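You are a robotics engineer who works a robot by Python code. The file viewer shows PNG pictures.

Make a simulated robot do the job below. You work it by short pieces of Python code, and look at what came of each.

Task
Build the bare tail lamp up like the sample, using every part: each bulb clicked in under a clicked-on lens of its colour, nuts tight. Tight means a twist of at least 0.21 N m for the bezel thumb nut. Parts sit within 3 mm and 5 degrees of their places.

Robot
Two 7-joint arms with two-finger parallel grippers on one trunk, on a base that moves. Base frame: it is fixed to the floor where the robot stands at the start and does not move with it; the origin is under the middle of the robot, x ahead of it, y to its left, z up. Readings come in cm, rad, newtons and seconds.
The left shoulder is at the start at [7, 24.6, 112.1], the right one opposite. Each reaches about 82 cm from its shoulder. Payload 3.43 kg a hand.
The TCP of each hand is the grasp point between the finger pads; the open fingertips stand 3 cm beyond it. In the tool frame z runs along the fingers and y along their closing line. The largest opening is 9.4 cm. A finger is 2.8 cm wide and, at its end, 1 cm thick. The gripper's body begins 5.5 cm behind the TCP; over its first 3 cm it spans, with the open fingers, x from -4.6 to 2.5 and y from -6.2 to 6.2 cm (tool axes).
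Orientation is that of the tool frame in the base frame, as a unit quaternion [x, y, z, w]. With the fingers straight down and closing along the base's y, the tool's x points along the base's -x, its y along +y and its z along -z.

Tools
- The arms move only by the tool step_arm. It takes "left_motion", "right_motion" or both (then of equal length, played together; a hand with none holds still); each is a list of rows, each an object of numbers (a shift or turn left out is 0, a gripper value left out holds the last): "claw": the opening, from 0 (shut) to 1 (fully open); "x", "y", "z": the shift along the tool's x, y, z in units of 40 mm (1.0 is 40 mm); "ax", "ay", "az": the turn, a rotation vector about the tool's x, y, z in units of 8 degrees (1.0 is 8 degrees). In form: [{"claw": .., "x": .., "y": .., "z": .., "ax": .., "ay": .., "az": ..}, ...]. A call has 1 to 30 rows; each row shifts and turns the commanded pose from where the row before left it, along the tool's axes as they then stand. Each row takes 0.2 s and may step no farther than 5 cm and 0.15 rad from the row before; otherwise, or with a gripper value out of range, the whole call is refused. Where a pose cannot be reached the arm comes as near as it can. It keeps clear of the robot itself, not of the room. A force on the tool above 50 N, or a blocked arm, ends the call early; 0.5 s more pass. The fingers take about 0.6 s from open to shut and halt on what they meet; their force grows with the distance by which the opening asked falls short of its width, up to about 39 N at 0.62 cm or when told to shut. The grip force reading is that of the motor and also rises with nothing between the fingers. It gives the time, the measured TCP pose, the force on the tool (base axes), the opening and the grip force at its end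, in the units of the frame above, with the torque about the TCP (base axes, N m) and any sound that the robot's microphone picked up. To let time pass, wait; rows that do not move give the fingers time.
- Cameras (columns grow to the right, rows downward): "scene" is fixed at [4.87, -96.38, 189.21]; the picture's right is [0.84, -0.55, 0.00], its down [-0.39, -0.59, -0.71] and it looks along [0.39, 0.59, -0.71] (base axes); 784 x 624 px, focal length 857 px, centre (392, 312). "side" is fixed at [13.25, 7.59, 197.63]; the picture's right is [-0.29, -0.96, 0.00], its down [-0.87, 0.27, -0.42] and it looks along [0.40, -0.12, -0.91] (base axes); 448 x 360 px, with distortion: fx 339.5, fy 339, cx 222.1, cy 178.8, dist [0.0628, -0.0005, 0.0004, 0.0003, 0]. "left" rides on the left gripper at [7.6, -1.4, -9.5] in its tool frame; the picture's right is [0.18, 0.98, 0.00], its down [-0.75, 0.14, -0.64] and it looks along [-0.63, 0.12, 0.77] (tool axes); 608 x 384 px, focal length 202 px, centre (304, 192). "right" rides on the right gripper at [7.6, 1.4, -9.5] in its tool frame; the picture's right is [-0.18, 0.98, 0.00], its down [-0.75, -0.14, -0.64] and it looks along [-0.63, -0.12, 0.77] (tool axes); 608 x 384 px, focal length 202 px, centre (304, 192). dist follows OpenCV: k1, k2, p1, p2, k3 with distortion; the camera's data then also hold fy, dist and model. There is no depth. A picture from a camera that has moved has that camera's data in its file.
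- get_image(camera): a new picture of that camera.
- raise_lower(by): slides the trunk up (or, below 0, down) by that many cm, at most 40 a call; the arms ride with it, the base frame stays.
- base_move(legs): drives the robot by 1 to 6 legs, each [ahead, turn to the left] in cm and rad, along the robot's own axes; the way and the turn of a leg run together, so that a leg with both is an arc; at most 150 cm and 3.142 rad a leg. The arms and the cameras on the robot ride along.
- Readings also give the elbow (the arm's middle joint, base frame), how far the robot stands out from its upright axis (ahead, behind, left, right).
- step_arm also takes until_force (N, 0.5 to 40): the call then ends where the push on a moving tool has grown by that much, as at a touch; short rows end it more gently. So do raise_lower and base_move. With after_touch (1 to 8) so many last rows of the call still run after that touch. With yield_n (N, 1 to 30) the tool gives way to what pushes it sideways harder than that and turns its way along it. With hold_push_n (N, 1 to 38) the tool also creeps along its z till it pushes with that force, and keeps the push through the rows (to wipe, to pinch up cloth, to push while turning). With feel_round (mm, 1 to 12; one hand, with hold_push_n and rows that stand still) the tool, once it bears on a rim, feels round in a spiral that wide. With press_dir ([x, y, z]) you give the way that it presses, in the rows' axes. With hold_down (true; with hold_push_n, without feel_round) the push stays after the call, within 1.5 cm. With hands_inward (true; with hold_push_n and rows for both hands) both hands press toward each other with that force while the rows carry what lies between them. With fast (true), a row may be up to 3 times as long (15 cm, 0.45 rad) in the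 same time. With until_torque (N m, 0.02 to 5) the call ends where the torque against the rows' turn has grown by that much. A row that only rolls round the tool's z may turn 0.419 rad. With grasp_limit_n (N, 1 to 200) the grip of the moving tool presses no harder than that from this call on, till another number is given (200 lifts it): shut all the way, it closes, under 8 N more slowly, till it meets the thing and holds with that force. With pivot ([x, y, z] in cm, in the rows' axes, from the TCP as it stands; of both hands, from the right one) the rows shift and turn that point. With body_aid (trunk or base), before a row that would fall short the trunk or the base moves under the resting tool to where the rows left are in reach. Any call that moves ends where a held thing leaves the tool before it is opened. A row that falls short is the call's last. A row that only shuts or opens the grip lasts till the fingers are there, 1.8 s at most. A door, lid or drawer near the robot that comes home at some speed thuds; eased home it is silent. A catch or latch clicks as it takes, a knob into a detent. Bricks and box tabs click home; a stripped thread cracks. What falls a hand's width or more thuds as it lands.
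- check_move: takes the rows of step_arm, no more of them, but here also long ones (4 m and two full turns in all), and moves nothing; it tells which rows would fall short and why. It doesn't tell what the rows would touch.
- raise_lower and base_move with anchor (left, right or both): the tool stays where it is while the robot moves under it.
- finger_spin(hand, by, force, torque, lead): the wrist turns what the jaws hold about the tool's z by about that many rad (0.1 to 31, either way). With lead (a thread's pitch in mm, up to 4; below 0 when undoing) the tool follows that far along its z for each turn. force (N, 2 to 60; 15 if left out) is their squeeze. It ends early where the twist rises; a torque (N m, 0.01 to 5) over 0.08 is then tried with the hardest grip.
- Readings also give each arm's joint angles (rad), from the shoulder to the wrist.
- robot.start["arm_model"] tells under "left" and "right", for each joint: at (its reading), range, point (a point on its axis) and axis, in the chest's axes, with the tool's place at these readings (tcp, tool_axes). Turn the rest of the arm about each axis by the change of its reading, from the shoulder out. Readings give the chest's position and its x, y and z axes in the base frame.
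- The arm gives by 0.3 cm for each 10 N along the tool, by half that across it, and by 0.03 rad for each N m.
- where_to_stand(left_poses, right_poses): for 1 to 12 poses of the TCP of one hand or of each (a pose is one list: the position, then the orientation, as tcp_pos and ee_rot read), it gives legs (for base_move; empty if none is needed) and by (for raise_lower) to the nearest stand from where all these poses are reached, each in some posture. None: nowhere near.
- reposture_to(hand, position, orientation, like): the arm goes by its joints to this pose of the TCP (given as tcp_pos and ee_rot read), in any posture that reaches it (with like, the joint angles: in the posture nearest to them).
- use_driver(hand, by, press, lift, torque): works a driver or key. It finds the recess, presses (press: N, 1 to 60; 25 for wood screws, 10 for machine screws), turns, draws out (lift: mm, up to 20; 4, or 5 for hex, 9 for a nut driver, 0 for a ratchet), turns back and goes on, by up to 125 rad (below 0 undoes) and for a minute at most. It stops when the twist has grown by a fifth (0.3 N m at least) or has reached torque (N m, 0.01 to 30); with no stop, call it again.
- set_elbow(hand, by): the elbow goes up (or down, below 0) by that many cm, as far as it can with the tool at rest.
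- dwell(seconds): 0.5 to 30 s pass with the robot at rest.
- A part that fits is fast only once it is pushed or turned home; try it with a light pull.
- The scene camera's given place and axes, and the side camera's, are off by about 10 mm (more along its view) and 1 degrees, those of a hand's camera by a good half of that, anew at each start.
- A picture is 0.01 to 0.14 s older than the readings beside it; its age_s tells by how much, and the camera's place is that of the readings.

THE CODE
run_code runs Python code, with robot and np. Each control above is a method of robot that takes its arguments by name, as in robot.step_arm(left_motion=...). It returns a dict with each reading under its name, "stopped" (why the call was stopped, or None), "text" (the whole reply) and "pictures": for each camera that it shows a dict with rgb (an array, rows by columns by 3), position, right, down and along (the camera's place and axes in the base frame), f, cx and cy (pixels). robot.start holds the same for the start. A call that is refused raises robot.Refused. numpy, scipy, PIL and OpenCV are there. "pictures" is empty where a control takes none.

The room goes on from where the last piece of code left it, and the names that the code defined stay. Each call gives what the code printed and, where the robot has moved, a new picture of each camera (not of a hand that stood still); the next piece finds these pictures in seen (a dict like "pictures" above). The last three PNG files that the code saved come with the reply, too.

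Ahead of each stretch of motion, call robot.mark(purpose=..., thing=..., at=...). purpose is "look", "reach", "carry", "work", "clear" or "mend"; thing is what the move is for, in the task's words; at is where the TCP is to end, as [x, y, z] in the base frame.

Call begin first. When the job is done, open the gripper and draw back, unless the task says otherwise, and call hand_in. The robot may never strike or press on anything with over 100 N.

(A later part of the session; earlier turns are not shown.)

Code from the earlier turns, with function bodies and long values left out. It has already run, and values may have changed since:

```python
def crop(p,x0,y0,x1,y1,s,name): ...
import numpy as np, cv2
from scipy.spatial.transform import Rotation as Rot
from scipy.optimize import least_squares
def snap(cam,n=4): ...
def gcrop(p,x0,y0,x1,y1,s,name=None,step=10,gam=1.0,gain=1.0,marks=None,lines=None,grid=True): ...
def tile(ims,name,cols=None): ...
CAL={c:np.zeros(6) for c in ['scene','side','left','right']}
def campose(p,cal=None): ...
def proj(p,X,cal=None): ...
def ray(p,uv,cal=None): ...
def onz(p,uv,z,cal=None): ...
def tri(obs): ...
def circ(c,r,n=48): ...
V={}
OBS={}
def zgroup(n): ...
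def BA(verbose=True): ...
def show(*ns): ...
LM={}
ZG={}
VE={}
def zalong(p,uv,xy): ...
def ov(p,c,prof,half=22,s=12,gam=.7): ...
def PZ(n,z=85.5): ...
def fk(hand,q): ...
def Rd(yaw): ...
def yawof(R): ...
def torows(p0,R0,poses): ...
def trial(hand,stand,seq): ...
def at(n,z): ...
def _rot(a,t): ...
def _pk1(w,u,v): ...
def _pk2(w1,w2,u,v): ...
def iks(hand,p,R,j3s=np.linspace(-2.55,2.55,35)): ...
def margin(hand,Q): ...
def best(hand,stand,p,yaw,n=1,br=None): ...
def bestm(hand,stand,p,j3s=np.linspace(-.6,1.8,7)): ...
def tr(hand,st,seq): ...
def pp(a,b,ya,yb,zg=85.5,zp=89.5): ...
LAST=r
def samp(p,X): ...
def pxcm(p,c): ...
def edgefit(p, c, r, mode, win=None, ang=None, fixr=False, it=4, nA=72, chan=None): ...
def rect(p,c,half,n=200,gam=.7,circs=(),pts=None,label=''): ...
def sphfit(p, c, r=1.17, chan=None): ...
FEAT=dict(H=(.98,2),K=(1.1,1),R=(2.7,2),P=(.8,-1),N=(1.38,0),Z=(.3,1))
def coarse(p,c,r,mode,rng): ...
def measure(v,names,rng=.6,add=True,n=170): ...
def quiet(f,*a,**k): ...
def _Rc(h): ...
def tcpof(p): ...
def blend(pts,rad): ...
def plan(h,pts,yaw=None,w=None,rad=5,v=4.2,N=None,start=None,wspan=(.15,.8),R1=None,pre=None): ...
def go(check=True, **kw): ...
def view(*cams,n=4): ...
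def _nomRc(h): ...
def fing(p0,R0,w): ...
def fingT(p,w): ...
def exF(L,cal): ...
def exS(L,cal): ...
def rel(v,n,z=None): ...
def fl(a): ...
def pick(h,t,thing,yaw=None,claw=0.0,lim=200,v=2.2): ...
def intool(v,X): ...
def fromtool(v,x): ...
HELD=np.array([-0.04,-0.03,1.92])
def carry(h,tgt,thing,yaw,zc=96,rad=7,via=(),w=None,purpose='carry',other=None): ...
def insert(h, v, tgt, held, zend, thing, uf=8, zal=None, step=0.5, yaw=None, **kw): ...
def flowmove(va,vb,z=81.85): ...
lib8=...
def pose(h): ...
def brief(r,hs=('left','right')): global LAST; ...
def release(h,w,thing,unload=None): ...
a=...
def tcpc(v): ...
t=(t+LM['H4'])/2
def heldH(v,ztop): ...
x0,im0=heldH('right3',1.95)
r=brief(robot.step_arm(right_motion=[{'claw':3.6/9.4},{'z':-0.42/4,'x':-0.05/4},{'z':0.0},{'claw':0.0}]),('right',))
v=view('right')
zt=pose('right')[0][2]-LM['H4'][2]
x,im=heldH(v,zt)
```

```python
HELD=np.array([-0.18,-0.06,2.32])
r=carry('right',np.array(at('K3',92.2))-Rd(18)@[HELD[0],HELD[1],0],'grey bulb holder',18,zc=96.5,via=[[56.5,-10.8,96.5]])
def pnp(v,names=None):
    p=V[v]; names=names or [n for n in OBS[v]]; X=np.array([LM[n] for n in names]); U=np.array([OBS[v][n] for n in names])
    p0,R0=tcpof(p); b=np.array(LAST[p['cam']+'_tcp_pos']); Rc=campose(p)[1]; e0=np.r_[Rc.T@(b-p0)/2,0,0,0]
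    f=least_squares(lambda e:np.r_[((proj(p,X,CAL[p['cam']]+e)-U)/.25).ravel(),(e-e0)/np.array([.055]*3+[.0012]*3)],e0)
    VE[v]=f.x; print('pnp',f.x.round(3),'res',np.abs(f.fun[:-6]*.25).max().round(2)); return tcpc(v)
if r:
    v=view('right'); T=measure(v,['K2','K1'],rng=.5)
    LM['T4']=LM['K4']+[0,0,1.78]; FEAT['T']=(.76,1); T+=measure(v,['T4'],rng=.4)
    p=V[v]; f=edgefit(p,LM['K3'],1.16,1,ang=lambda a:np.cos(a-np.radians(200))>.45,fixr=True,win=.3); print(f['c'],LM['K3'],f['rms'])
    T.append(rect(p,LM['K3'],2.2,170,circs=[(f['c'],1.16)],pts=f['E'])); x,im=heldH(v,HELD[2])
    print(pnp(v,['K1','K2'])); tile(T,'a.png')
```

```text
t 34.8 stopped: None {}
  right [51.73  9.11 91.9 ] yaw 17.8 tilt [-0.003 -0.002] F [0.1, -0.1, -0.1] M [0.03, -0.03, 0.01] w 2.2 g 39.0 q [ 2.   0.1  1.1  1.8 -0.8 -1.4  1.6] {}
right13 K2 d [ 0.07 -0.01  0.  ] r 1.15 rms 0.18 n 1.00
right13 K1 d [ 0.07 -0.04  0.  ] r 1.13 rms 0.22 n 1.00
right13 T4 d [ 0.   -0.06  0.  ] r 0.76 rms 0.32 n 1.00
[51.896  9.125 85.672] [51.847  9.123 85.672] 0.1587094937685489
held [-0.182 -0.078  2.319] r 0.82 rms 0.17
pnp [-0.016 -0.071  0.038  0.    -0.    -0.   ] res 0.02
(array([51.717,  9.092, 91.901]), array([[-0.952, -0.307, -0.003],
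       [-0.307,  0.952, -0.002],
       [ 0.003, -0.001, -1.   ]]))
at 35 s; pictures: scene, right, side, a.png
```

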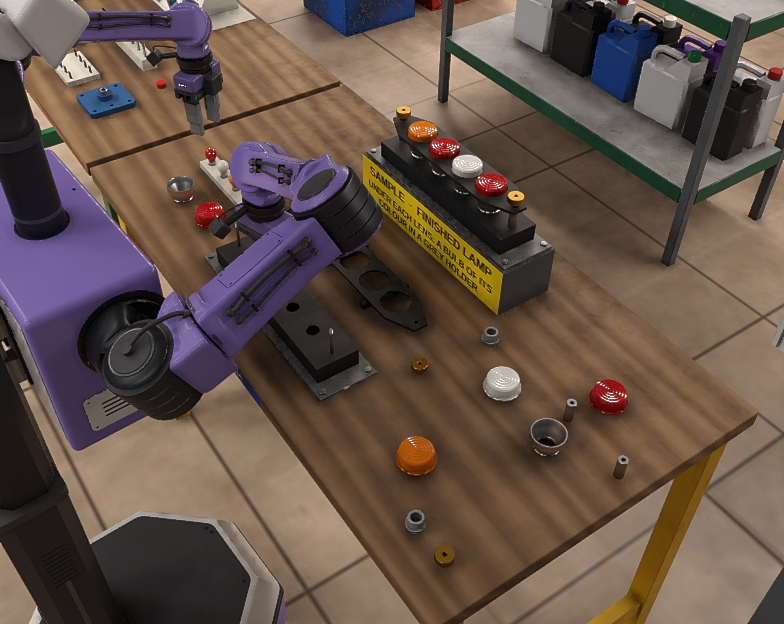

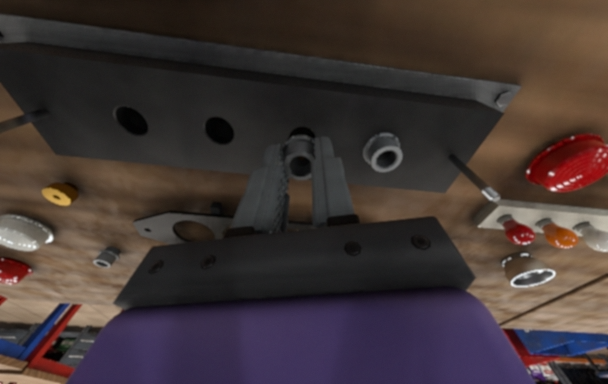

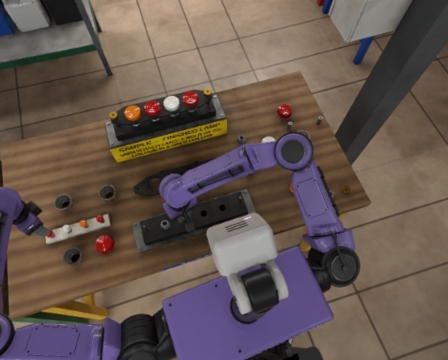

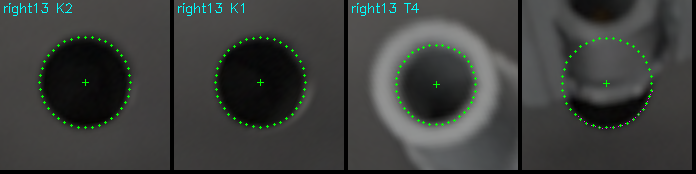

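```python
def insert(h,v,tgt,held,zend,thing,uf=7,step=.4,first=.5,keep=.006,**kw):
    p0,R0=tcpc(v); R1=R0 if np.linalg.norm(R0[:2,2])<keep else Rd(yawof(R0))
    xy=(np.r_[tgt[:2],0]-R1@np.asarray(held))[:2]
    zal=p0[2]-first
    robot.mark(purpose='carry',thing=thing,at=fl(np.r_[xy,zend]))
    n=max(1,int(np.ceil((zal-zend)/step)))
    W=[(np.r_[xy,z],R1) for z in np.linspace(zal,zend,n+1)]
    print('shift',(xy-p0[:2]).round(2))
    return brief(robot.step_arm(**{h+'_motion':torows(p0,R0,W)},until_force=uf,**kw),(h,))
def feel(h,thing,push=12,mm=3,zend=None):
    p=pose(h)[0]; robot.mark(purpose='work',thing=thing,at=fl([p[0],p[1],zend or p[2]-.8]))
    return brief(robot.step_arm(**{h+'_motion':[{'z':0.0}]*3},hold_push_n=push,feel_round=mm),(h,))
def release(h,w,thing,unload=None):
    F=LAST[h+'_force'][2] if unload is None else unload
    robot.mark(purpose='clear',thing=thing,at=fl(pose(h)[0]))
    rows=([{'z':-(F-1)*.043/4}] if F>4 else [])+[{'claw':w/9.4}]
    return brief(robot.step_arm(**{h+'_motion':rows}),(h,))
def seatH(v,K):
    zs=LM[K][2]+1.78+HELD[2]
    r=insert('right',v,LM[K]+[-.02,.02,0],[HELD[0],HELD[1],HELD[2]+2.6],zs-.6,'grey bulb holder')
    z=pose('right')[0][2]; print('above seat',round(z-zs,2))
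    if z>zs+.35:
        r=feel('right','grey bulb holder',zend=zs); z=pose('right')[0][2]; print('above seat',round(z-zs,2))
    return z-zs
OBS[v].pop('T4'); d=seatH(v,'K3')
v=view('right'); measure(v,['K2','K1'],rng=.4); p0,R0=pnp(v); print(p0,p0+R0@[HELD[0],HELD[1],4.5],LM['K3'])
```

```text
shift [-0.07  0.06]
t 37.1 stopped: stopped in row 7 (right hand): the force on the tool changed by as much as was asked; the commanded pose now lies on the row's line, as far along as the tool got {}
  right [51.71  9.19 89.66] yaw 17.8 tilt [-0.002 -0.002] F [0.2, -0.1, 0.1] M [-0.08, -0.01, 0.0] w 2.2 g 38.9 q [ 2.   0.1  1.1  1.7 -0.8 -1.3  1.6] {}
above seat -0.11
right14 K2 d [-0.04  0.06  0.  ] r 1.14 rms 0.30 n 1.00
right14 K1 d [-0.1  0.1  0. ] r 1.11 rms 0.19 n 0.92
pnp [-0.037  0.046 -0.02  -0.    -0.    -0.001] res 0.35
[51.732  9.162 89.679] [51.908  9.148 85.179] [51.847  9.123 85.672]
at 37 s; pictures: scene, right, side
```

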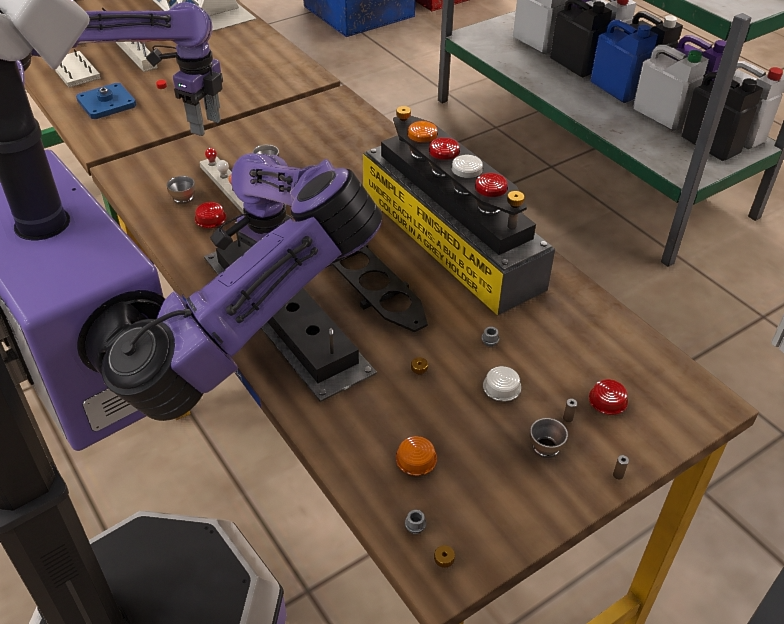

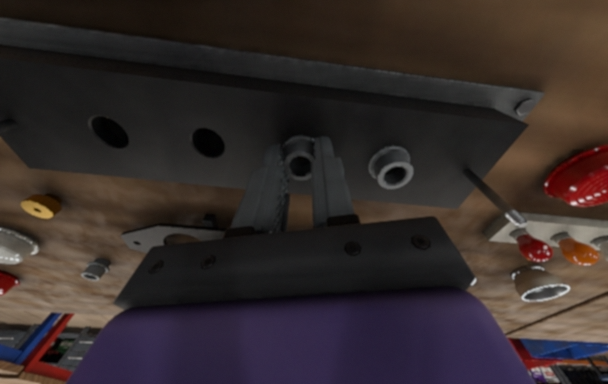

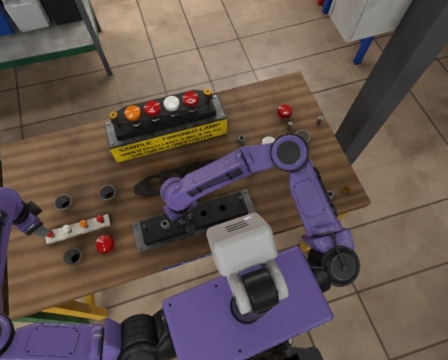

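```python
release('right',4.4,'grey bulb holder')
r=carry('right',at('H3',91.2),'grey bulb holder',5,zc=96,via=[[55.5,-10.8,96]],purpose='reach')
if r:
    v=view('right','scene'); T=measure(v[0],['H3'],rng=.6)
    sc=V[v[1]]; PH=[(1.2,1.78),(1.5,.25),(1.5,0)]
    tile([ov(sc,LM['K3'],PH,15,8)]+T,'a.png',4); v=v[0]
```

```text
t 37.7 stopped: None {}
  right [51.72  9.22 89.64] yaw 17.8 tilt [-0.003 -0.002] F [0.4, -0.7, 0.0] M [-0.01, 0.01, -0.02] w 4.42 g 0.0 q [ 2.   0.1  1.1  1.7 -0.8 -1.3  1.6] {'right_mean force': [-0.09, -0.31, 0.36]}
t 41.5 stopped: None {}
  right [ 46.6  -42.96  90.9 ] yaw 5.4 tilt [-0.001  0.004] F [0.0, 0.1, 0.7] M [0.0, 0.02, -0.02] w 4.42 g 0.1 q [ 2.4  2.2  0.9  2.3 -0.9 -2.4  1.1] {}
right15 H3 d [-0.05 -0.05  0.  ] r 0.76 rms 0.27 n 1.00
at 42 s; pictures: scene, right, side, a.png
```

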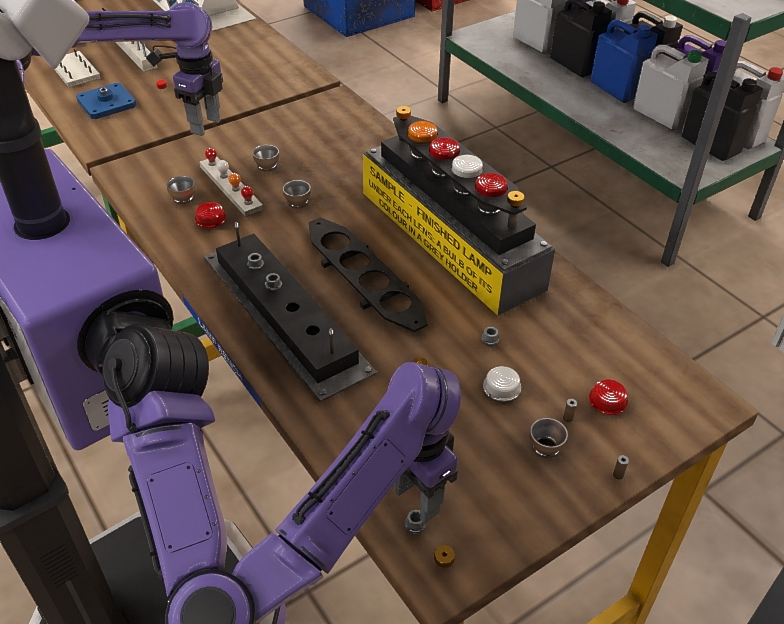

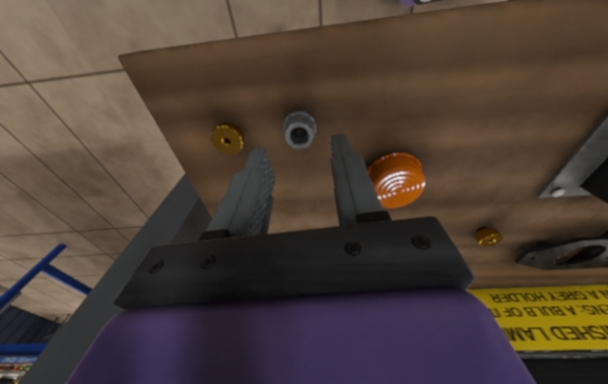

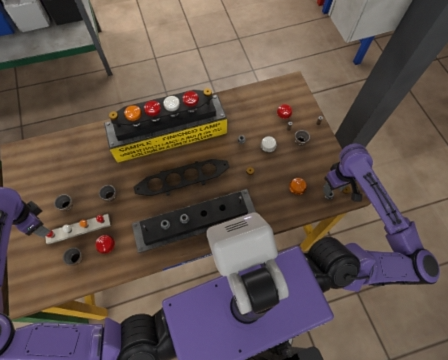

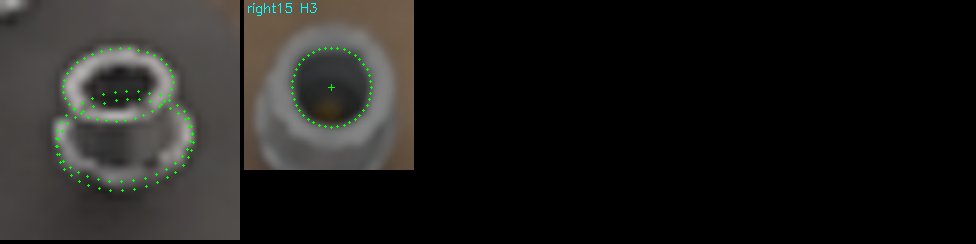

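```python
def pick(h,v,t,thing,yaw=None,claw=0.0,lim=200,vel=2.2):
    p0,R0=tcpc(v); t=np.array(t,float)
    robot.mark(purpose='reach',thing=thing,at=fl(t))
    mid=np.r_[t[:2],t[2]+(p0[2]-t[2])*.45]
    rows,W=plan(h,[mid,t],yaw=yaw,rad=2,v=vel,start=(p0,R0))
    rows+=[{'z':0.0},{'claw':claw}]
    return brief(robot.step_arm(**{h+'_motion':rows},grasp_limit_n=lim),(h,))
measure(v,['N2'],rng=.4); pnp(v)
pick('right',v,LM['H3']+[0,0,2.25],'grey bulb holder')
v=view('right'); T=measure(v,['N2'],rng=.4); p0,R0=pnp(v); x,im=heldH(v,p0[2]-LM['H3'][2]); HELD=x.copy(); HELD[1]=-.06
if LAST['right_grip_width']<2.4:
    r=carry('right',np.array(at('K2',92.2))-Rd(15)@[HELD[0],HELD[1],0],'grey bulb holder',15,zc=97.2,via=[[52,-10.8,97.2]])
    if r:
        v=view('right'); T+=measure(v,['K1'],rng=.5)
        LM['T3']=LM['K3']+[0,0,1.78]; T+=measure(v,['T4','T3'],rng=.4); x,im=heldH(v,HELD[2])
        print(pnp(v)[0]); tile(T,'a.png')
```

```text
right15 N2 d [-0.06 -0.09  0.  ] r 1.39 rms 0.37 n 1.00
pnp [ 0.056  0.018  0.076 -0.     0.     0.   ] res 0.16
t 43.3 stopped: None {}
  right [ 46.25 -43.29  86.67] yaw 5.3 tilt [ 0.005 -0.   ] F [0.4, -0.4, 2.2] M [0.03, 0.01, 0.01] w 2.24 g 39.3 q [ 2.4  2.3  0.8  2.3 -1.1 -2.3  1. ] {'right_mean force': [0.19, -0.07, 0.46]}
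right16 N2 d [-0.04 -0.17  0.  ] r 1.40 rms 0.29 n 1.00
pnp [ 0.109  0.004  0.112 -0.     0.001  0.   ] res 0.1
held [-0.233 -0.033  2.253] r 0.81 rms 0.22
t 46.9 stopped: None {}
  right [52.01  2.03 92.21] yaw 14.8 tilt [0.    0.001] F [0.3, 0.6, 0.8] M [0.02, -0.04, 0.0] w 2.24 g 38.8 q [ 2.   0.4  1.1  2.  -0.9 -1.4  1.7] {}
right17 K1 d [-0.01  0.09  0.  ] r 1.14 rms 0.20 n 1.00
right17 T4 d [-0.05 -0.14  0.  ] r 0.75 rms 0.29 n 1.00
right17 T3 d [-0.03  0.    0.  ] r 0.76 rms 0.22 n 1.00
held [-0.229 -0.056  2.253] r 0.80 rms 0.21
pnp [-0.054  0.046 -0.116 -0.     0.001  0.001] res 0.38
[51.963  2.04  92.341]
at 47 s; pictures: scene, right, side, a.png
```

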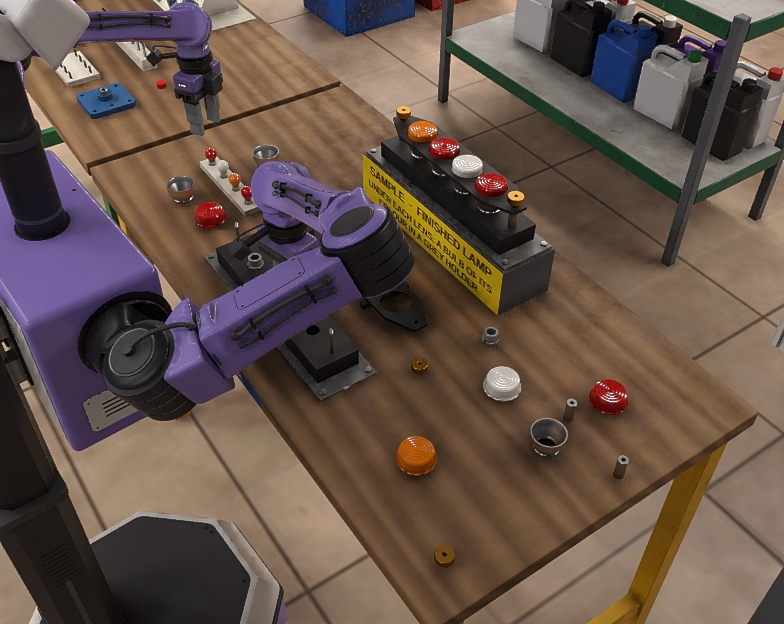

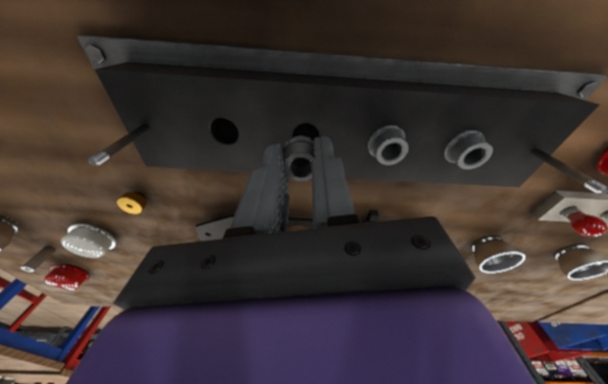

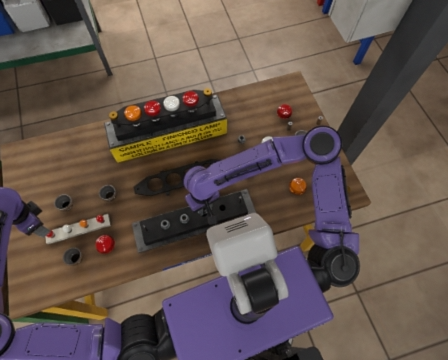

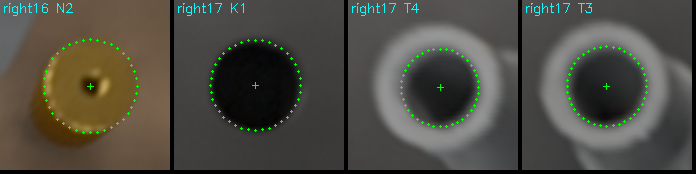

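```python
ZG.update(T1='T',T2='T',T3='T',T4='T')
for n in('T3','T4'): LM[n][2]=LM['K1'][2]+1.69
measure(v,['T4','T3'],rng=.3); pnp(v)
def seatH(v,K):
    zs=LM[K][2]+1.69+HELD[2]
    r=insert('right',v,LM[K]+[-.02,.02,0],[HELD[0],HELD[1],HELD[2]+2.6],zs-.6,'grey bulb holder')
    z=pose('right')[0][2]; print('above seat',round(z-zs,2))
    if z>zs+.35:
        r=feel('right','grey bulb holder',zend=zs); z=pose('right')[0][2]; print('above seat',round(z-zs,2))
    return z-zs
d=seatH(v,'K2')
if abs(d)<.25:
    release('right',4.4,'grey bulb holder')
    r=carry('right',at('H1',91.2),'grey bulb holder',15,zc=94.5,purpose='reach')
    if r:
        v=view('right','scene'); T=measure(v[0],['H1'],rng=.6)
        sc=V[v[1]]; PH=[(1.2,1.69),(1.5,.25),(1.5,0)]
        tile([ov(sc,LM['K2'],PH,15,8)]+T,'a.png',4); v=v[0]
```

```text
right17 T4 d [-0.01 -0.05  0.  ] r 0.75 rms 0.29 n 1.00
right17 T3 d [0.02 0.05 0.  ] r 0.77 rms 0.22 n 1.00
pnp [-0.065  0.014 -0.076 -0.     0.001 -0.   ] res 0.3
shift [-0.28  0.31]
t 48.8 stopped: stopped in row 7 (right hand): the force on the tool changed by as much as was asked; the commanded pose now lies on the row's line, as far along as the tool got {}
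  right [51.8   2.48 90.58] yaw 14.8 tilt [ 0.002 -0.003] F [-0.1, -1.7, 0.7] M [-0.09, 0.04, 0.0] w 2.23 g 39.5 q [ 2.   0.3  1.1  2.  -0.9 -1.4  1.7] {}
above seat 0.97
t 55.7 stopped: stopped in row 3 (right hand): it sank and bears again, or is held from two sides; the commanded pose is now the measured one {'the right tool went since the first touch': [0.02, -0.2, -0.91]}
  right [51.81  2.26 89.61] yaw 14.3 tilt [0.    0.009] F [-3.9, -1.2, 0.3] M [-0.03, 0.12, -0.03] w 2.23 g 39.0 q [ 2.   0.3  1.1  2.  -0.9 -1.3  1.7] {'right_mean force': [-0.64, -3.69, 7.54]}
above seat 0.0
t 56.2 stopped: None {}
  right [51.9   2.35 89.64] yaw 14.3 tilt [-0.001  0.008] F [0.0, -0.1, -0.4] M [0.02, 0.01, -0.03] w 4.44 g 0.1 q [ 2.   0.3  1.1  2.  -0.9 -1.3  1.7] {'right_mean force': [-0.81, -0.19, 0.07]}
t 58.9 stopped: None {}
  right [ 77.67 -20.32  91.46] yaw 14.9 tilt [-0.002 -0.002] F [-0.4, 0.1, 0.2] M [-0.04, 0.01, -0.04] w 4.44 g 0.0 q [ 1.8  0.6  1.1  1.1 -0.8 -1.6  0.8] {}
right18 H1 d [0.04 0.02 0.  ] r 0.75 rms 0.18 n 1.00
at 59 s; pictures: scene, right, side, a.png
```

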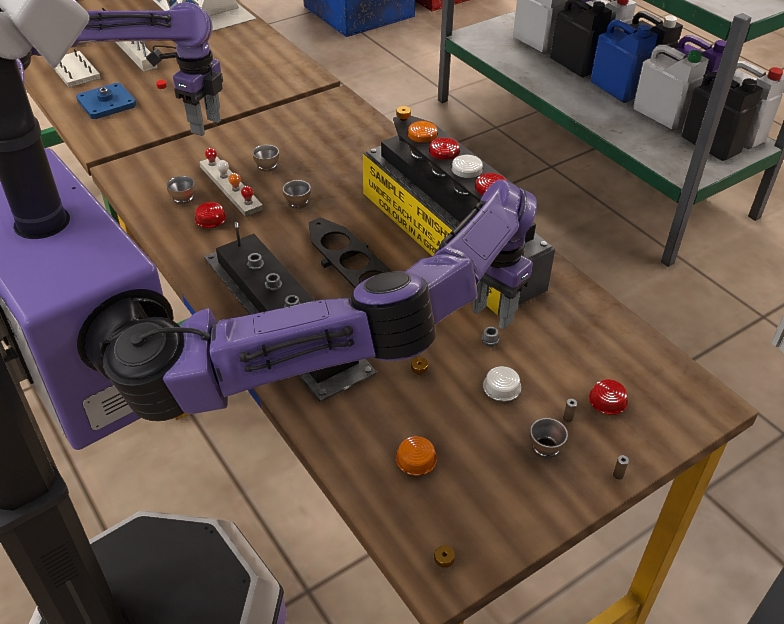

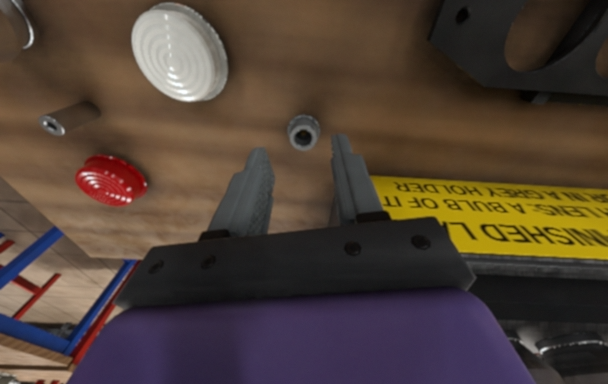

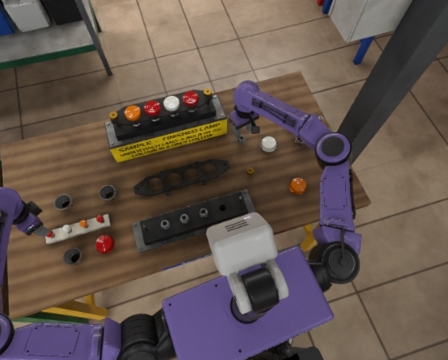

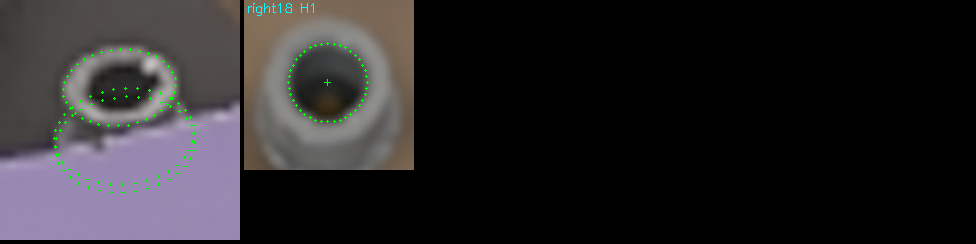

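```python
print('plinth corner',onz(V['scene2'],(498.5,315),81.8))
pnp(v)
pick('right',v,LM['H1']+[-.06,.05,2.25],'grey bulb holder')
v=view('right'); p0=pose('right')[0]; x,im=heldH(v,p0[2]-LM['H1'][2]); HELD=x.copy(); HELD[1]=-.06
if LAST['right_grip_width']<2.4:
    r=carry('right',np.array(at('K1',92.2))-Rd(15)@[HELD[0],HELD[1],0],'grey bulb holder',15,zc=95,via=[[60,-5.5,95]])
    if r:
        v=view('right'); LM['T2']=LM['K2']+[0,0,1.69]; T=measure(v,['T4','T3','T2'],rng=.4); x,im=heldH(v,HELD[2])
        p=V[v]; f=edgefit(p,LM['K1'],1.16,1,ang=lambda a:np.cos(a-np.radians(197))>.45,fixr=True,win=.3); print(f['c'],LM['K1'],f['rms']); OBS[v]['K1']=tuple(f['uv'])
        T.append(rect(p,LM['K1'],2.2,170,circs=[(f['c'],1.16)],pts=f['E']))
        print(pnp(v)[0]); tile(T,'a.png')
```

```text
plinth corner [ 83.382 -15.706  81.8  ]
pnp [-0.031 -0.059  0.099  0.     0.     0.   ] res 0.07
t 60.7 stopped: None {}
  right [ 78.11 -20.1   86.33] yaw 14.8 tilt [0.002 0.004] F [0.0, 0.5, -0.5] M [0.0, -0.01, -0.02] w 2.28 g 39.3 q [ 1.7  0.5  1.1  1.  -0.8 -1.5  0.7] {'right_mean force': [0.08, 0.22, 0.15]}
held [ 0.077 -0.063  1.924] r 0.82 rms 0.19
t 63.5 stopped: None {}
  right [52.   -4.44 92.26] yaw 15.3 tilt [0.001 0.001] F [-0.3, -0.4, 0.6] M [-0.01, 0.0, 0.0] w 2.28 g 39.3 q [ 2.1  0.6  1.1  2.1 -0.9 -1.4  1.6] {}
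right20 T4 d [-0.02 -0.05  0.  ] r 0.74 rms 0.46 n 1.00
right20 T3 d [0.03 0.03 0.  ] r 0.76 rms 0.27 n 1.00
right20 T2 d [0.09 0.03 0.  ] r 0.79 rms 0.31 n 1.00
held [ 0.072 -0.047  1.924] r 0.81 rms 0.16
[52.08  -4.485 85.672] [52.061 -4.487 85.672] 0.17301536690084557
pnp [-0.018 -0.027 -0.012  0.     0.     0.001] res 0.64
[51.942 -4.416 92.23 ]
at 64 s; pictures: scene, right, side, a.png
```

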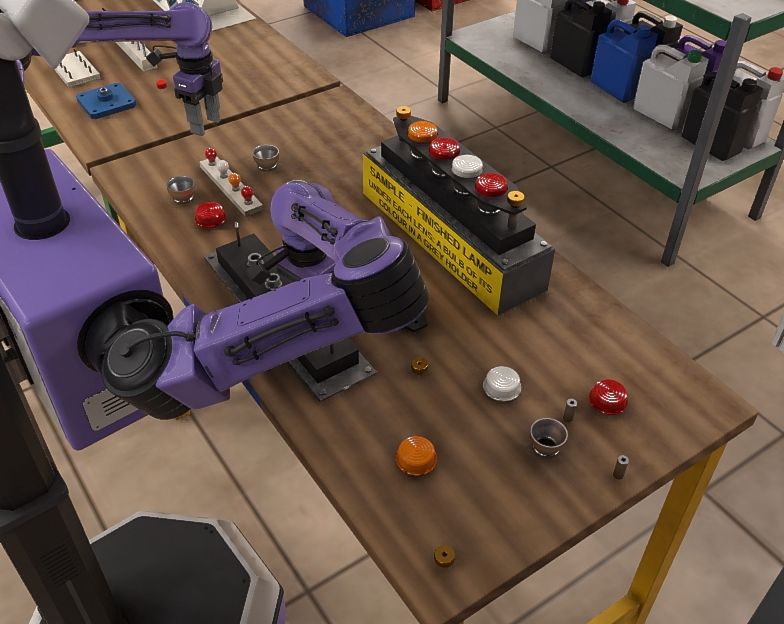

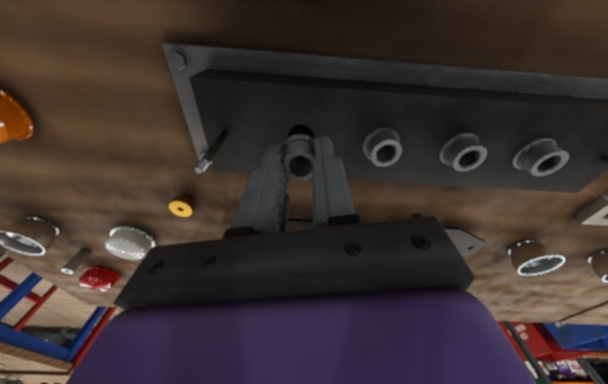

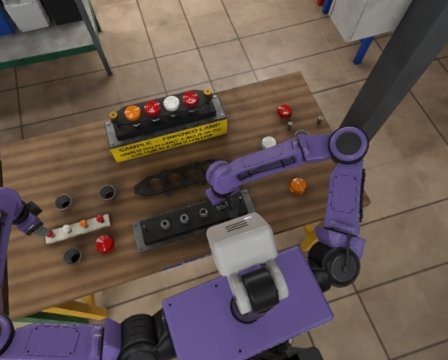

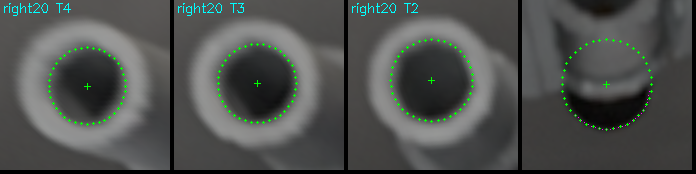

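```python
def seatH(v,K,bias=(0,0)):
    zs=LM[K][2]+1.69+HELD[2]
    r=insert('right',v,LM[K]+[bias[0],bias[1],0],[HELD[0],HELD[1],HELD[2]+2.6],zs-.6,'grey bulb holder')
    z=pose('right')[0][2]; print('above seat',round(z-zs,2))
    if z>zs+.45:
        r=feel('right','grey bulb holder',zend=zs); z=pose('right')[0][2]; print('above seat',round(z-zs,2))
    return z-zs
d=seatH(v,'K1',(-.03,-.04))
v=view('right'); measure(v,['T3','T2'],rng=.4); p0,R0=pnp(v); print(p0,p0+R0@HELD,LM['K1'])
```

```text
shift [ 0.14 -0.05]
t 66.0 stopped: stopped in row 9 (right hand): the force on the tool changed by as much as was asked; the commanded pose now lies on the row's line, as far along as the tool got {}
  right [52.08 -4.49 89.41] yaw 15.4 tilt [-0.     0.006] F [-2.0, 1.8, -0.4] M [0.06, 0.09, -0.02] w 2.28 g 38.7 q [ 2.   0.6  1.   2.1 -1.  -1.4  1.6] {}
above seat 0.12
right21 T3 d [-0.05  0.02  0.  ] r 0.80 rms 0.21 n 0.88
right21 T2 d [-0.08 -0.04  0.  ] r 0.76 rms 0.29 n 0.97
pnp [ 0.022  0.052  0.059 -0.    -0.    -0.   ] res 0.21
[52.098 -4.446 89.378] [52.036 -4.514 87.454] [52.061 -4.487 85.672]
at 66 s; pictures: scene, right, side
```

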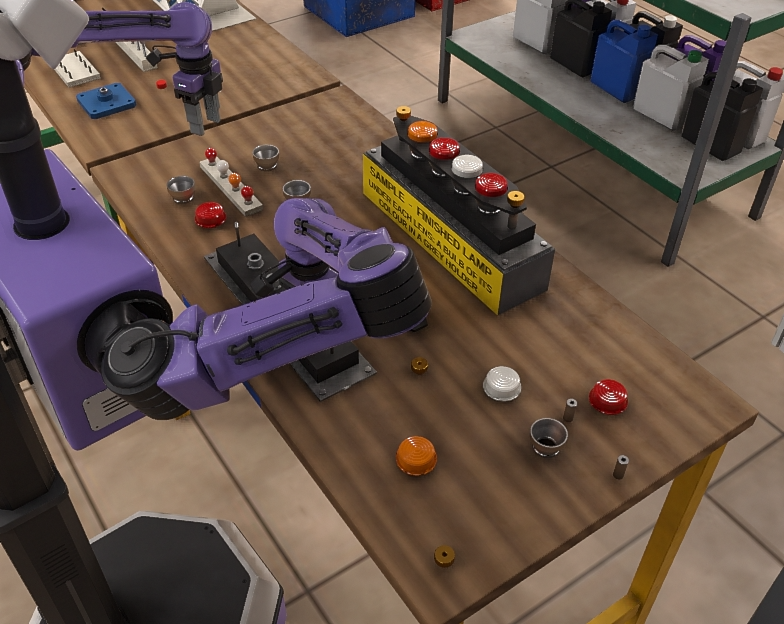

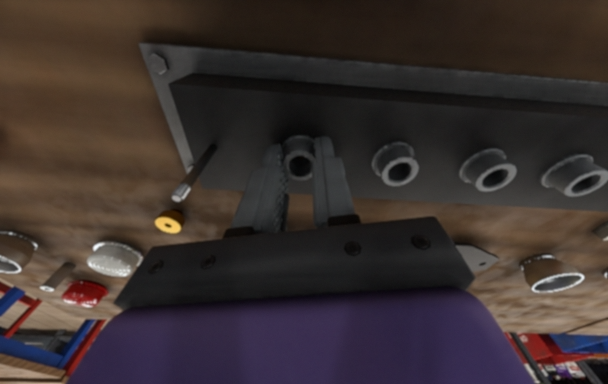

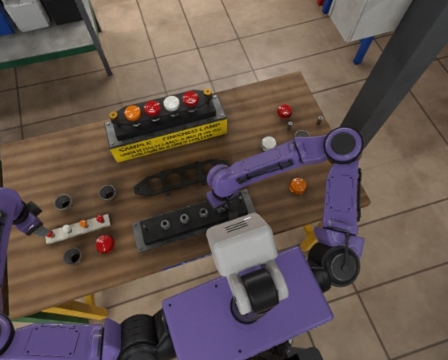

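```python
def carry(h,tgt,thing,yaw,zc=96,rad=7,via=(),w=None,purpose='carry',tail=1.4,lift=0,wspan=(.15,.8),vel=4.2):
    p0,R0=pose(h); tgt=np.array(tgt,float)
    robot.mark(purpose=purpose,thing=thing,at=fl(tgt))
    W0=[]; ps=p0.copy()
    if lift:
        for dz in ([lift*.35,lift] if lift>1.2 else [lift]): W0.append((p0+[0,0,dz],R0,None))
        ps=W0[-1][0]
    e=tgt+[0,0,tail]
    pts=[np.r_[p0[:2],max(zc,ps[2]+.01)]]+list(via)+[np.r_[tgt[:2],max(zc,e[2]+.01)],e]
    rows,W=plan(h,pts,yaw=yaw,rad=rad,w=w,start=(ps,R0),wspan=wspan,v=vel)
    W=W0+W+[(tgt+[0,0,tail*.35],W[-1][1],None),(tgt,W[-1][1],None)]
    rows=torows(p0,R0,W)
    c=robot.check_move(**{h+'_motion':rows})
    if 'every row is in reach' not in c['text']: print('NOT MOVED',c['text']); return None
    return brief(robot.step_arm(**{h+'_motion':rows}),(h,))
release('right',4.4,'grey bulb holder')
r=carry('right',at('R1',93),'reflector',62,zc=96,via=[[60,-9,96]],w=7.6,purpose='reach',lift=1.0,wspan=(.3,.8))
v=view('right','scene','left')
p=V['left2']; c=LM['R4']
L=[(proj(p,circ(c+[0,0,dz],r,60)),col) for r,dz,col in[(2.8,0,(0,255,0)),(2.6,-.8,(0,255,0)),(1.5,-3.55,(255,0,0)),(1.3,-3.55,(0,255,255))]]
tile([gcrop(p,160,65,240,145,9,gam=.6,grid=False),gcrop(p,160,65,240,145,9,gam=.6,lines=L,grid=False)],'a.png')
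sc=V[v[1]]; PH=[(1.2,1.69),(1.5,.25),(1.5,0)]
tile([ov(sc,LM[k],PH,15,8) for k in('K1','K2','K3','K4')],'b.png')
f=sphfit(V['left2'],LM['B4']); print(f['r'],f['c'])
```

```text
t 66.6 stopped: None {}
  right [52.2  -4.67 89.41] yaw 14.9 tilt [0.008 0.001] F [-0.2, -0.4, -0.5] M [-0.02, 0.0, -0.02] w 4.4 g 0.0 q [ 2.   0.6  1.   2.1 -1.  -1.4  1.6] {'right_mean force': [-0.5, 0.15, 0.25]}
t 70.2 stopped: None {}
  right [ 71.4  -42.28  93.1 ] yaw 62.1 tilt [-0.003  0.001] F [-0.8, -0.2, -1.1] M [0.0, 0.0, -0.03] w 7.56 g 0.0 q [ 1.8  1.1  1.2  1.3 -0.9 -1.8 -0.3] {}
1.1992581730440717 [60.153 52.99  85.723]
at 70 s; pictures: scene, right, side, a.png, b.png
```

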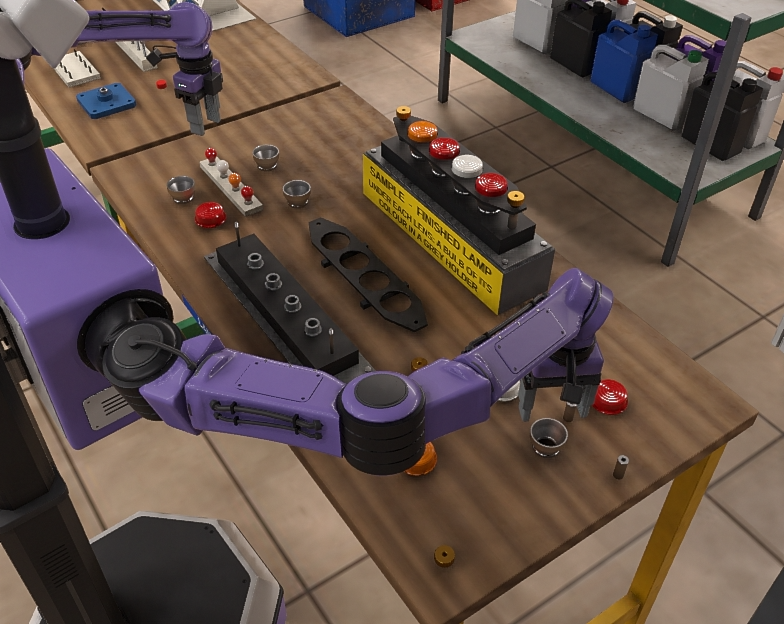

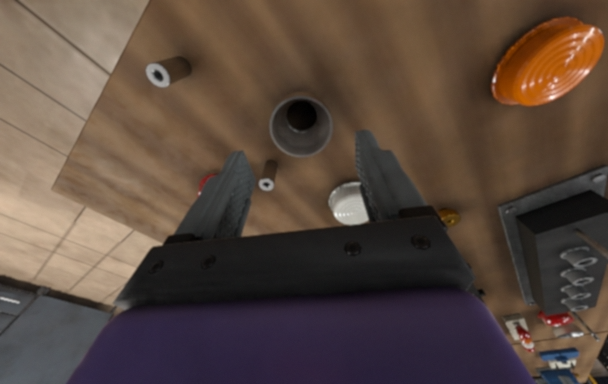

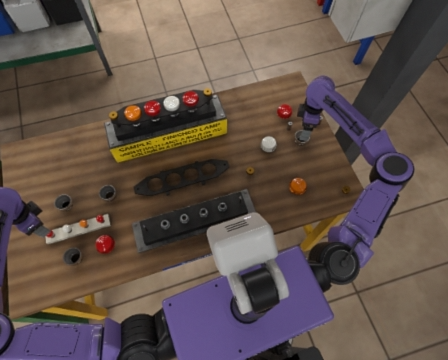

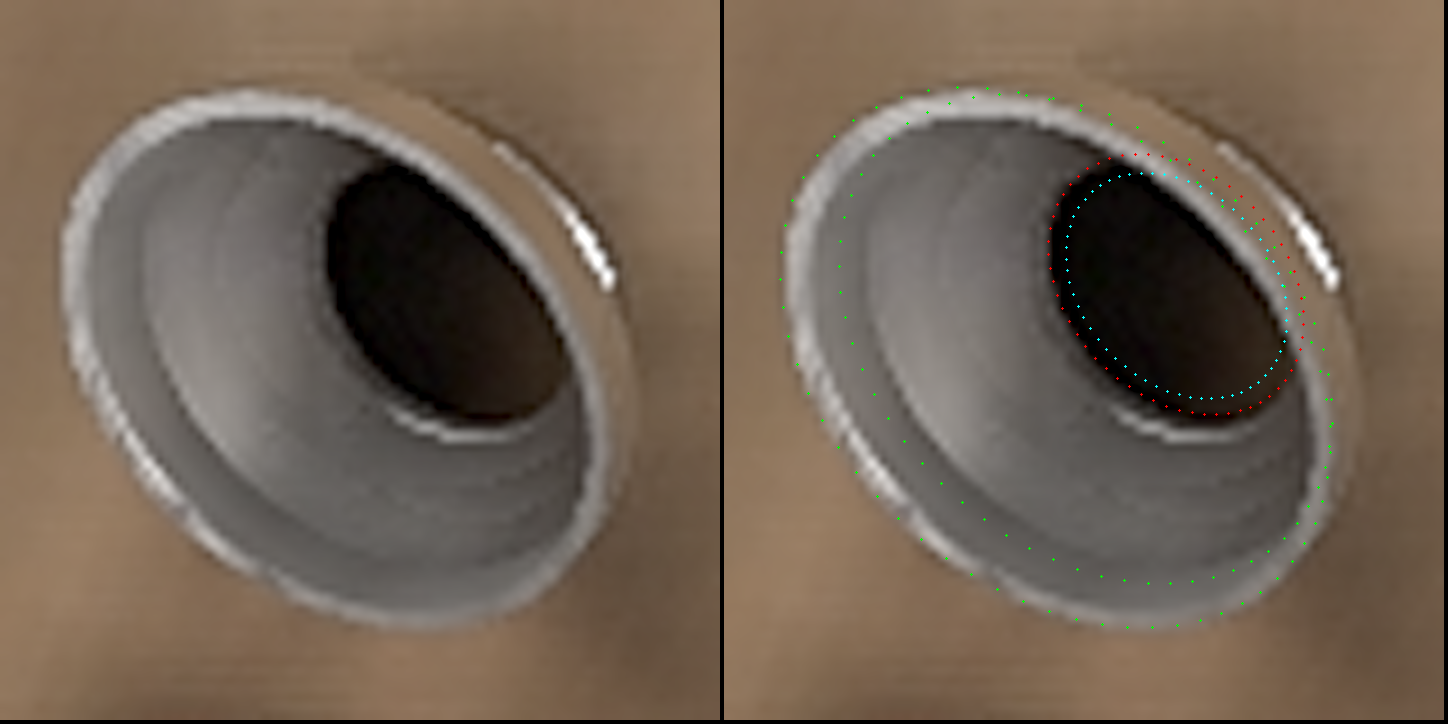

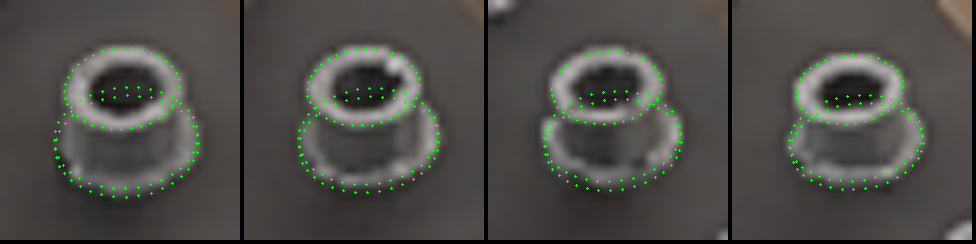

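```python
vr,vs,v=v
T=measure(vr,['R1','P1','P2'],rng=.4)
LM['T1']=LM['K1']+[0,0,1.69]; T+=measure(vs,['T1','T2','T3','T4'],rng=.3)
T+=measure(v,['B4','R4'],rng=.3); OBS['left2']['B4']=OBS[v]['B4'] if False else tuple(sphfit(V['left2'],LM['B4'])['uv'])
BA(); show('B4','R4','R1','T1','T2','T3','T4','K1','K4'); tile(T,'a.png',9)
print(tcpc(v)[0],LAST['left_tcp_pos'])
r=pick('left',v,LM['B4']+[0,0,2.45],'red bulb',lim=25)
v=view('left'); p=V[v]; p0,R0=tcpof(p); f=sphfit(p,LM['B4']); print(intool(v,f['c']),f['r'])
gcrop(p,265,110,355,200,8,'b.png',lines=[proj(p,f['E'])],gam=.7)
```

```text
right22 R1 d [0.1  0.07 0.  ] r 2.69 rms 0.15 n 1.00
right22 P1 d [0.11 0.08 0.  ] r 0.81 rms 0.24 n 1.00
right22 P2 d [0.12 0.08 0.  ] r 0.80 rms 0.28 n 1.00
scene22 T1 d [ 0.05 -0.03  0.  ] r 0.77 rms 0.14 n 1.00
scene22 T2 d [ 0.04 -0.01  0.  ] r 0.77 rms 0.17 n 1.00
scene22 T3 d [0.02 0.02 0.  ] r 0.78 rms 0.19 n 1.00
scene22 T4 d [-0.01 -0.07  0.  ] r 0.75 rms 0.16 n 1.00
left22 B4 d [0.11 0.06 0.01] r 1.21 rms 0.33 n 1.00
left22 R4 d [0.08 0.07 0.  ] r 2.69 rms 0.18 n 0.97
side0 rms 0.20 [('LR2', [-0.2, -1.1])] 
right22 rms 0.06 [] [ 0.012 -0.083 -0.05   0.    -0.     0.   ]
scene22 rms 0.04 [] 
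left22 rms 0.07 [] [-0.06  -0.009 -0.005  0.    -0.    -0.   ]
scene [0.943 0.07  1.558] [ 1.037  0.566 -0.194] sd [0.215 0.266 0.184] [0.104 0.083 0.071]
side [-0.54   0.109  0.204] [ 0.097  0.221 -0.355] sd [0.368 0.485 0.154] [0.225 0.163 0.064]
left [-0.233  0.021 -0.511] [-0.002 -0.628  0.86 ] sd [0.035 0.075 0.104] [0.123 0.069 0.067]
right [0.359 0.172 0.232] [-0.141 -0.501 -0.56 ] sd [0.031 0.059 0.097] [0.102 0.066 0.055]
B4 [60.15 53.05 85.73] [0.06 0.06 0.1 ]
R4 [50.49 46.97 85.33] [0.06 0.06 0.09]
R1 [ 71.3  -42.52  85.33] [0.06 0.05 0.09]
T1 [52.1  -4.53 87.38] [0.1  0.13 0.14]
T2 [51.97  2.32 87.38] [0.08 0.07 0.14]
T3 [51.86  9.14 87.38] [0.08 0.1  0.14]
T4 [51.71 15.83 87.38] [0.08 0.15 0.14]
K1 [52.06 -4.48 85.67] [0.05 0.04 0.1 ]
K4 [51.75 15.93 85.67] [0.06 0.05 0.1 ]
[59.691 52.434 95.942] [59.67, 52.49, 95.89]
t 73.1 stopped: None {}
  left [60.27 53.21 88.03] yaw -59.8 tilt [-0.001 -0.001] F [-0.1, 0.5, 0.8] M [0.04, 0.02, 0.01] w 2.34 g 22.8 q [ 2.2  1.1  0.5  1.4 -0.8 -1.4 -0.6] {'left_mean force': [-0.15, -0.05, -0.01]}
[-0.002 -0.319  2.401] 1.1775057091590946
at 73 s; pictures: scene, left, side, a.png, b.png
```

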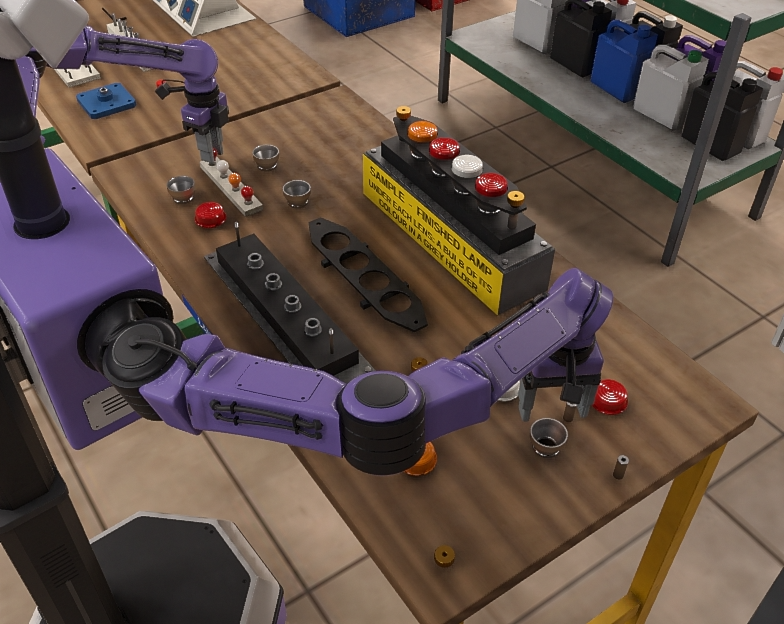

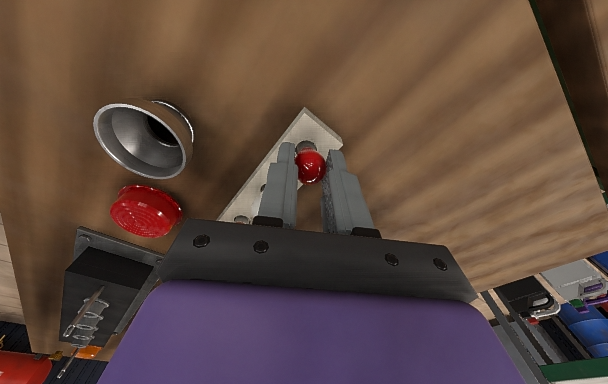

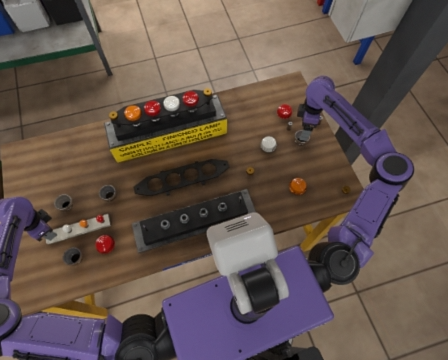

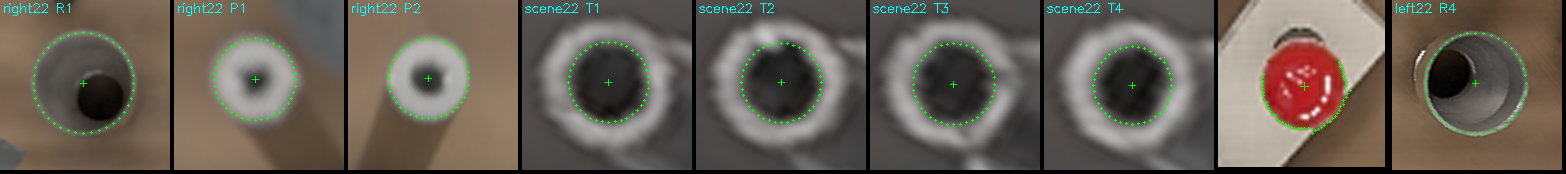

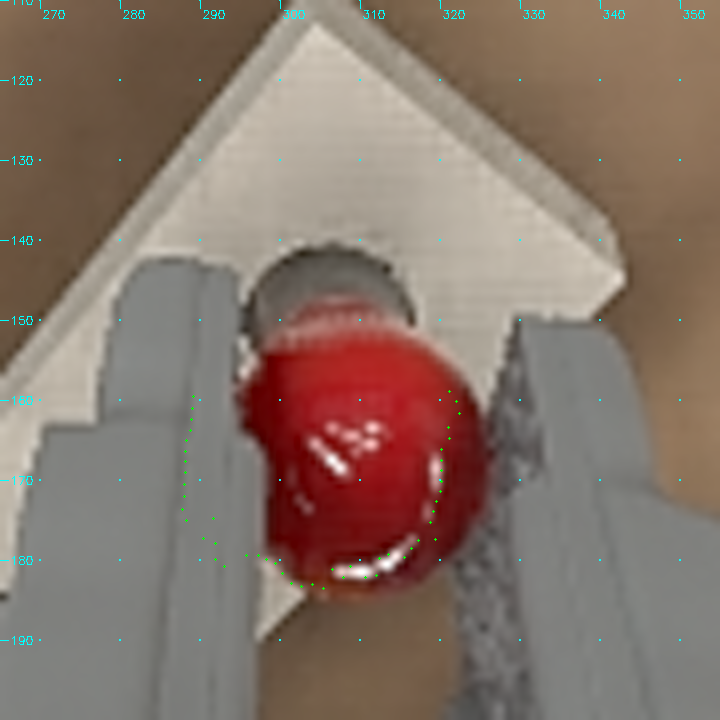

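```python
def toolpt(v,uv,z):
    p=V[v]; p0,R0=tcpof(p); C,d=ray(p,uv); C=R0.T@(C-p0); d=d@R0
    return C+d*((z-C[2])/d[...,2])[...,None]
def tcirc(v,c,r,n=60):
    p0,R0=tcpof(V[v]); return proj(V[v],p0+circ(c,r,n)@R0.T)
def tsph(v,c,r=1.2):
    p=V[v]; X=fromtool(v,c); C,R=campose(p); d=X-C; d/=np.linalg.norm(d); e1=np.cross(d,[1,0,0]); e1/=np.linalg.norm(e1); e2=np.cross(d,e1); a=np.linspace(0,2*np.pi,70)
    return proj(p,X+r*(np.cos(a)[:,None]*e1+np.sin(a)[:,None]*e2))
c=toolpt(v,np.array([309.1,167.7]),2.33); print(c)
rk=tri([(V['scene0'],(262.4,204.6)),(V['left0'],(463,144.7))]); print('rack corner',rk)
measure(v,['R4'],rng=.4); print(pnp(v)[0])
L=[tsph(v,c),(tcirc(v,c+[0,0,2.6],.88),(0,255,255)),(tcirc(v,c+[0,0,1.8],.72),(255,255,0))]
a=gcrop(V[v],280,130,340,195,11,lines=L,gam=.7,grid=False)
B=LM['B1']; PB=[(.88,-2.6),(.72,-1.8),(1.2,0)]
tile([a,ov(V['left1'],B,PB,22,14),ov(V['scene0'],B,PB,16,20),ov(V['left0'],B,PB,22,14)],'a.png',2)
```

```text
[0.052 0.013 2.33 ]
rack corner (array([62.427, 34.291, 83.253]), array([ 0.339,  0.03 ,  0.225, -0.169]))
left23 R4 d [0.   0.03 0.  ] r 2.71 rms 0.19 n 0.83
pnp [-0.028 -0.006  0.025 -0.    -0.    -0.   ] res 0.1
[60.291 53.154 88.076]
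at 73 s; pictures: a.png
```

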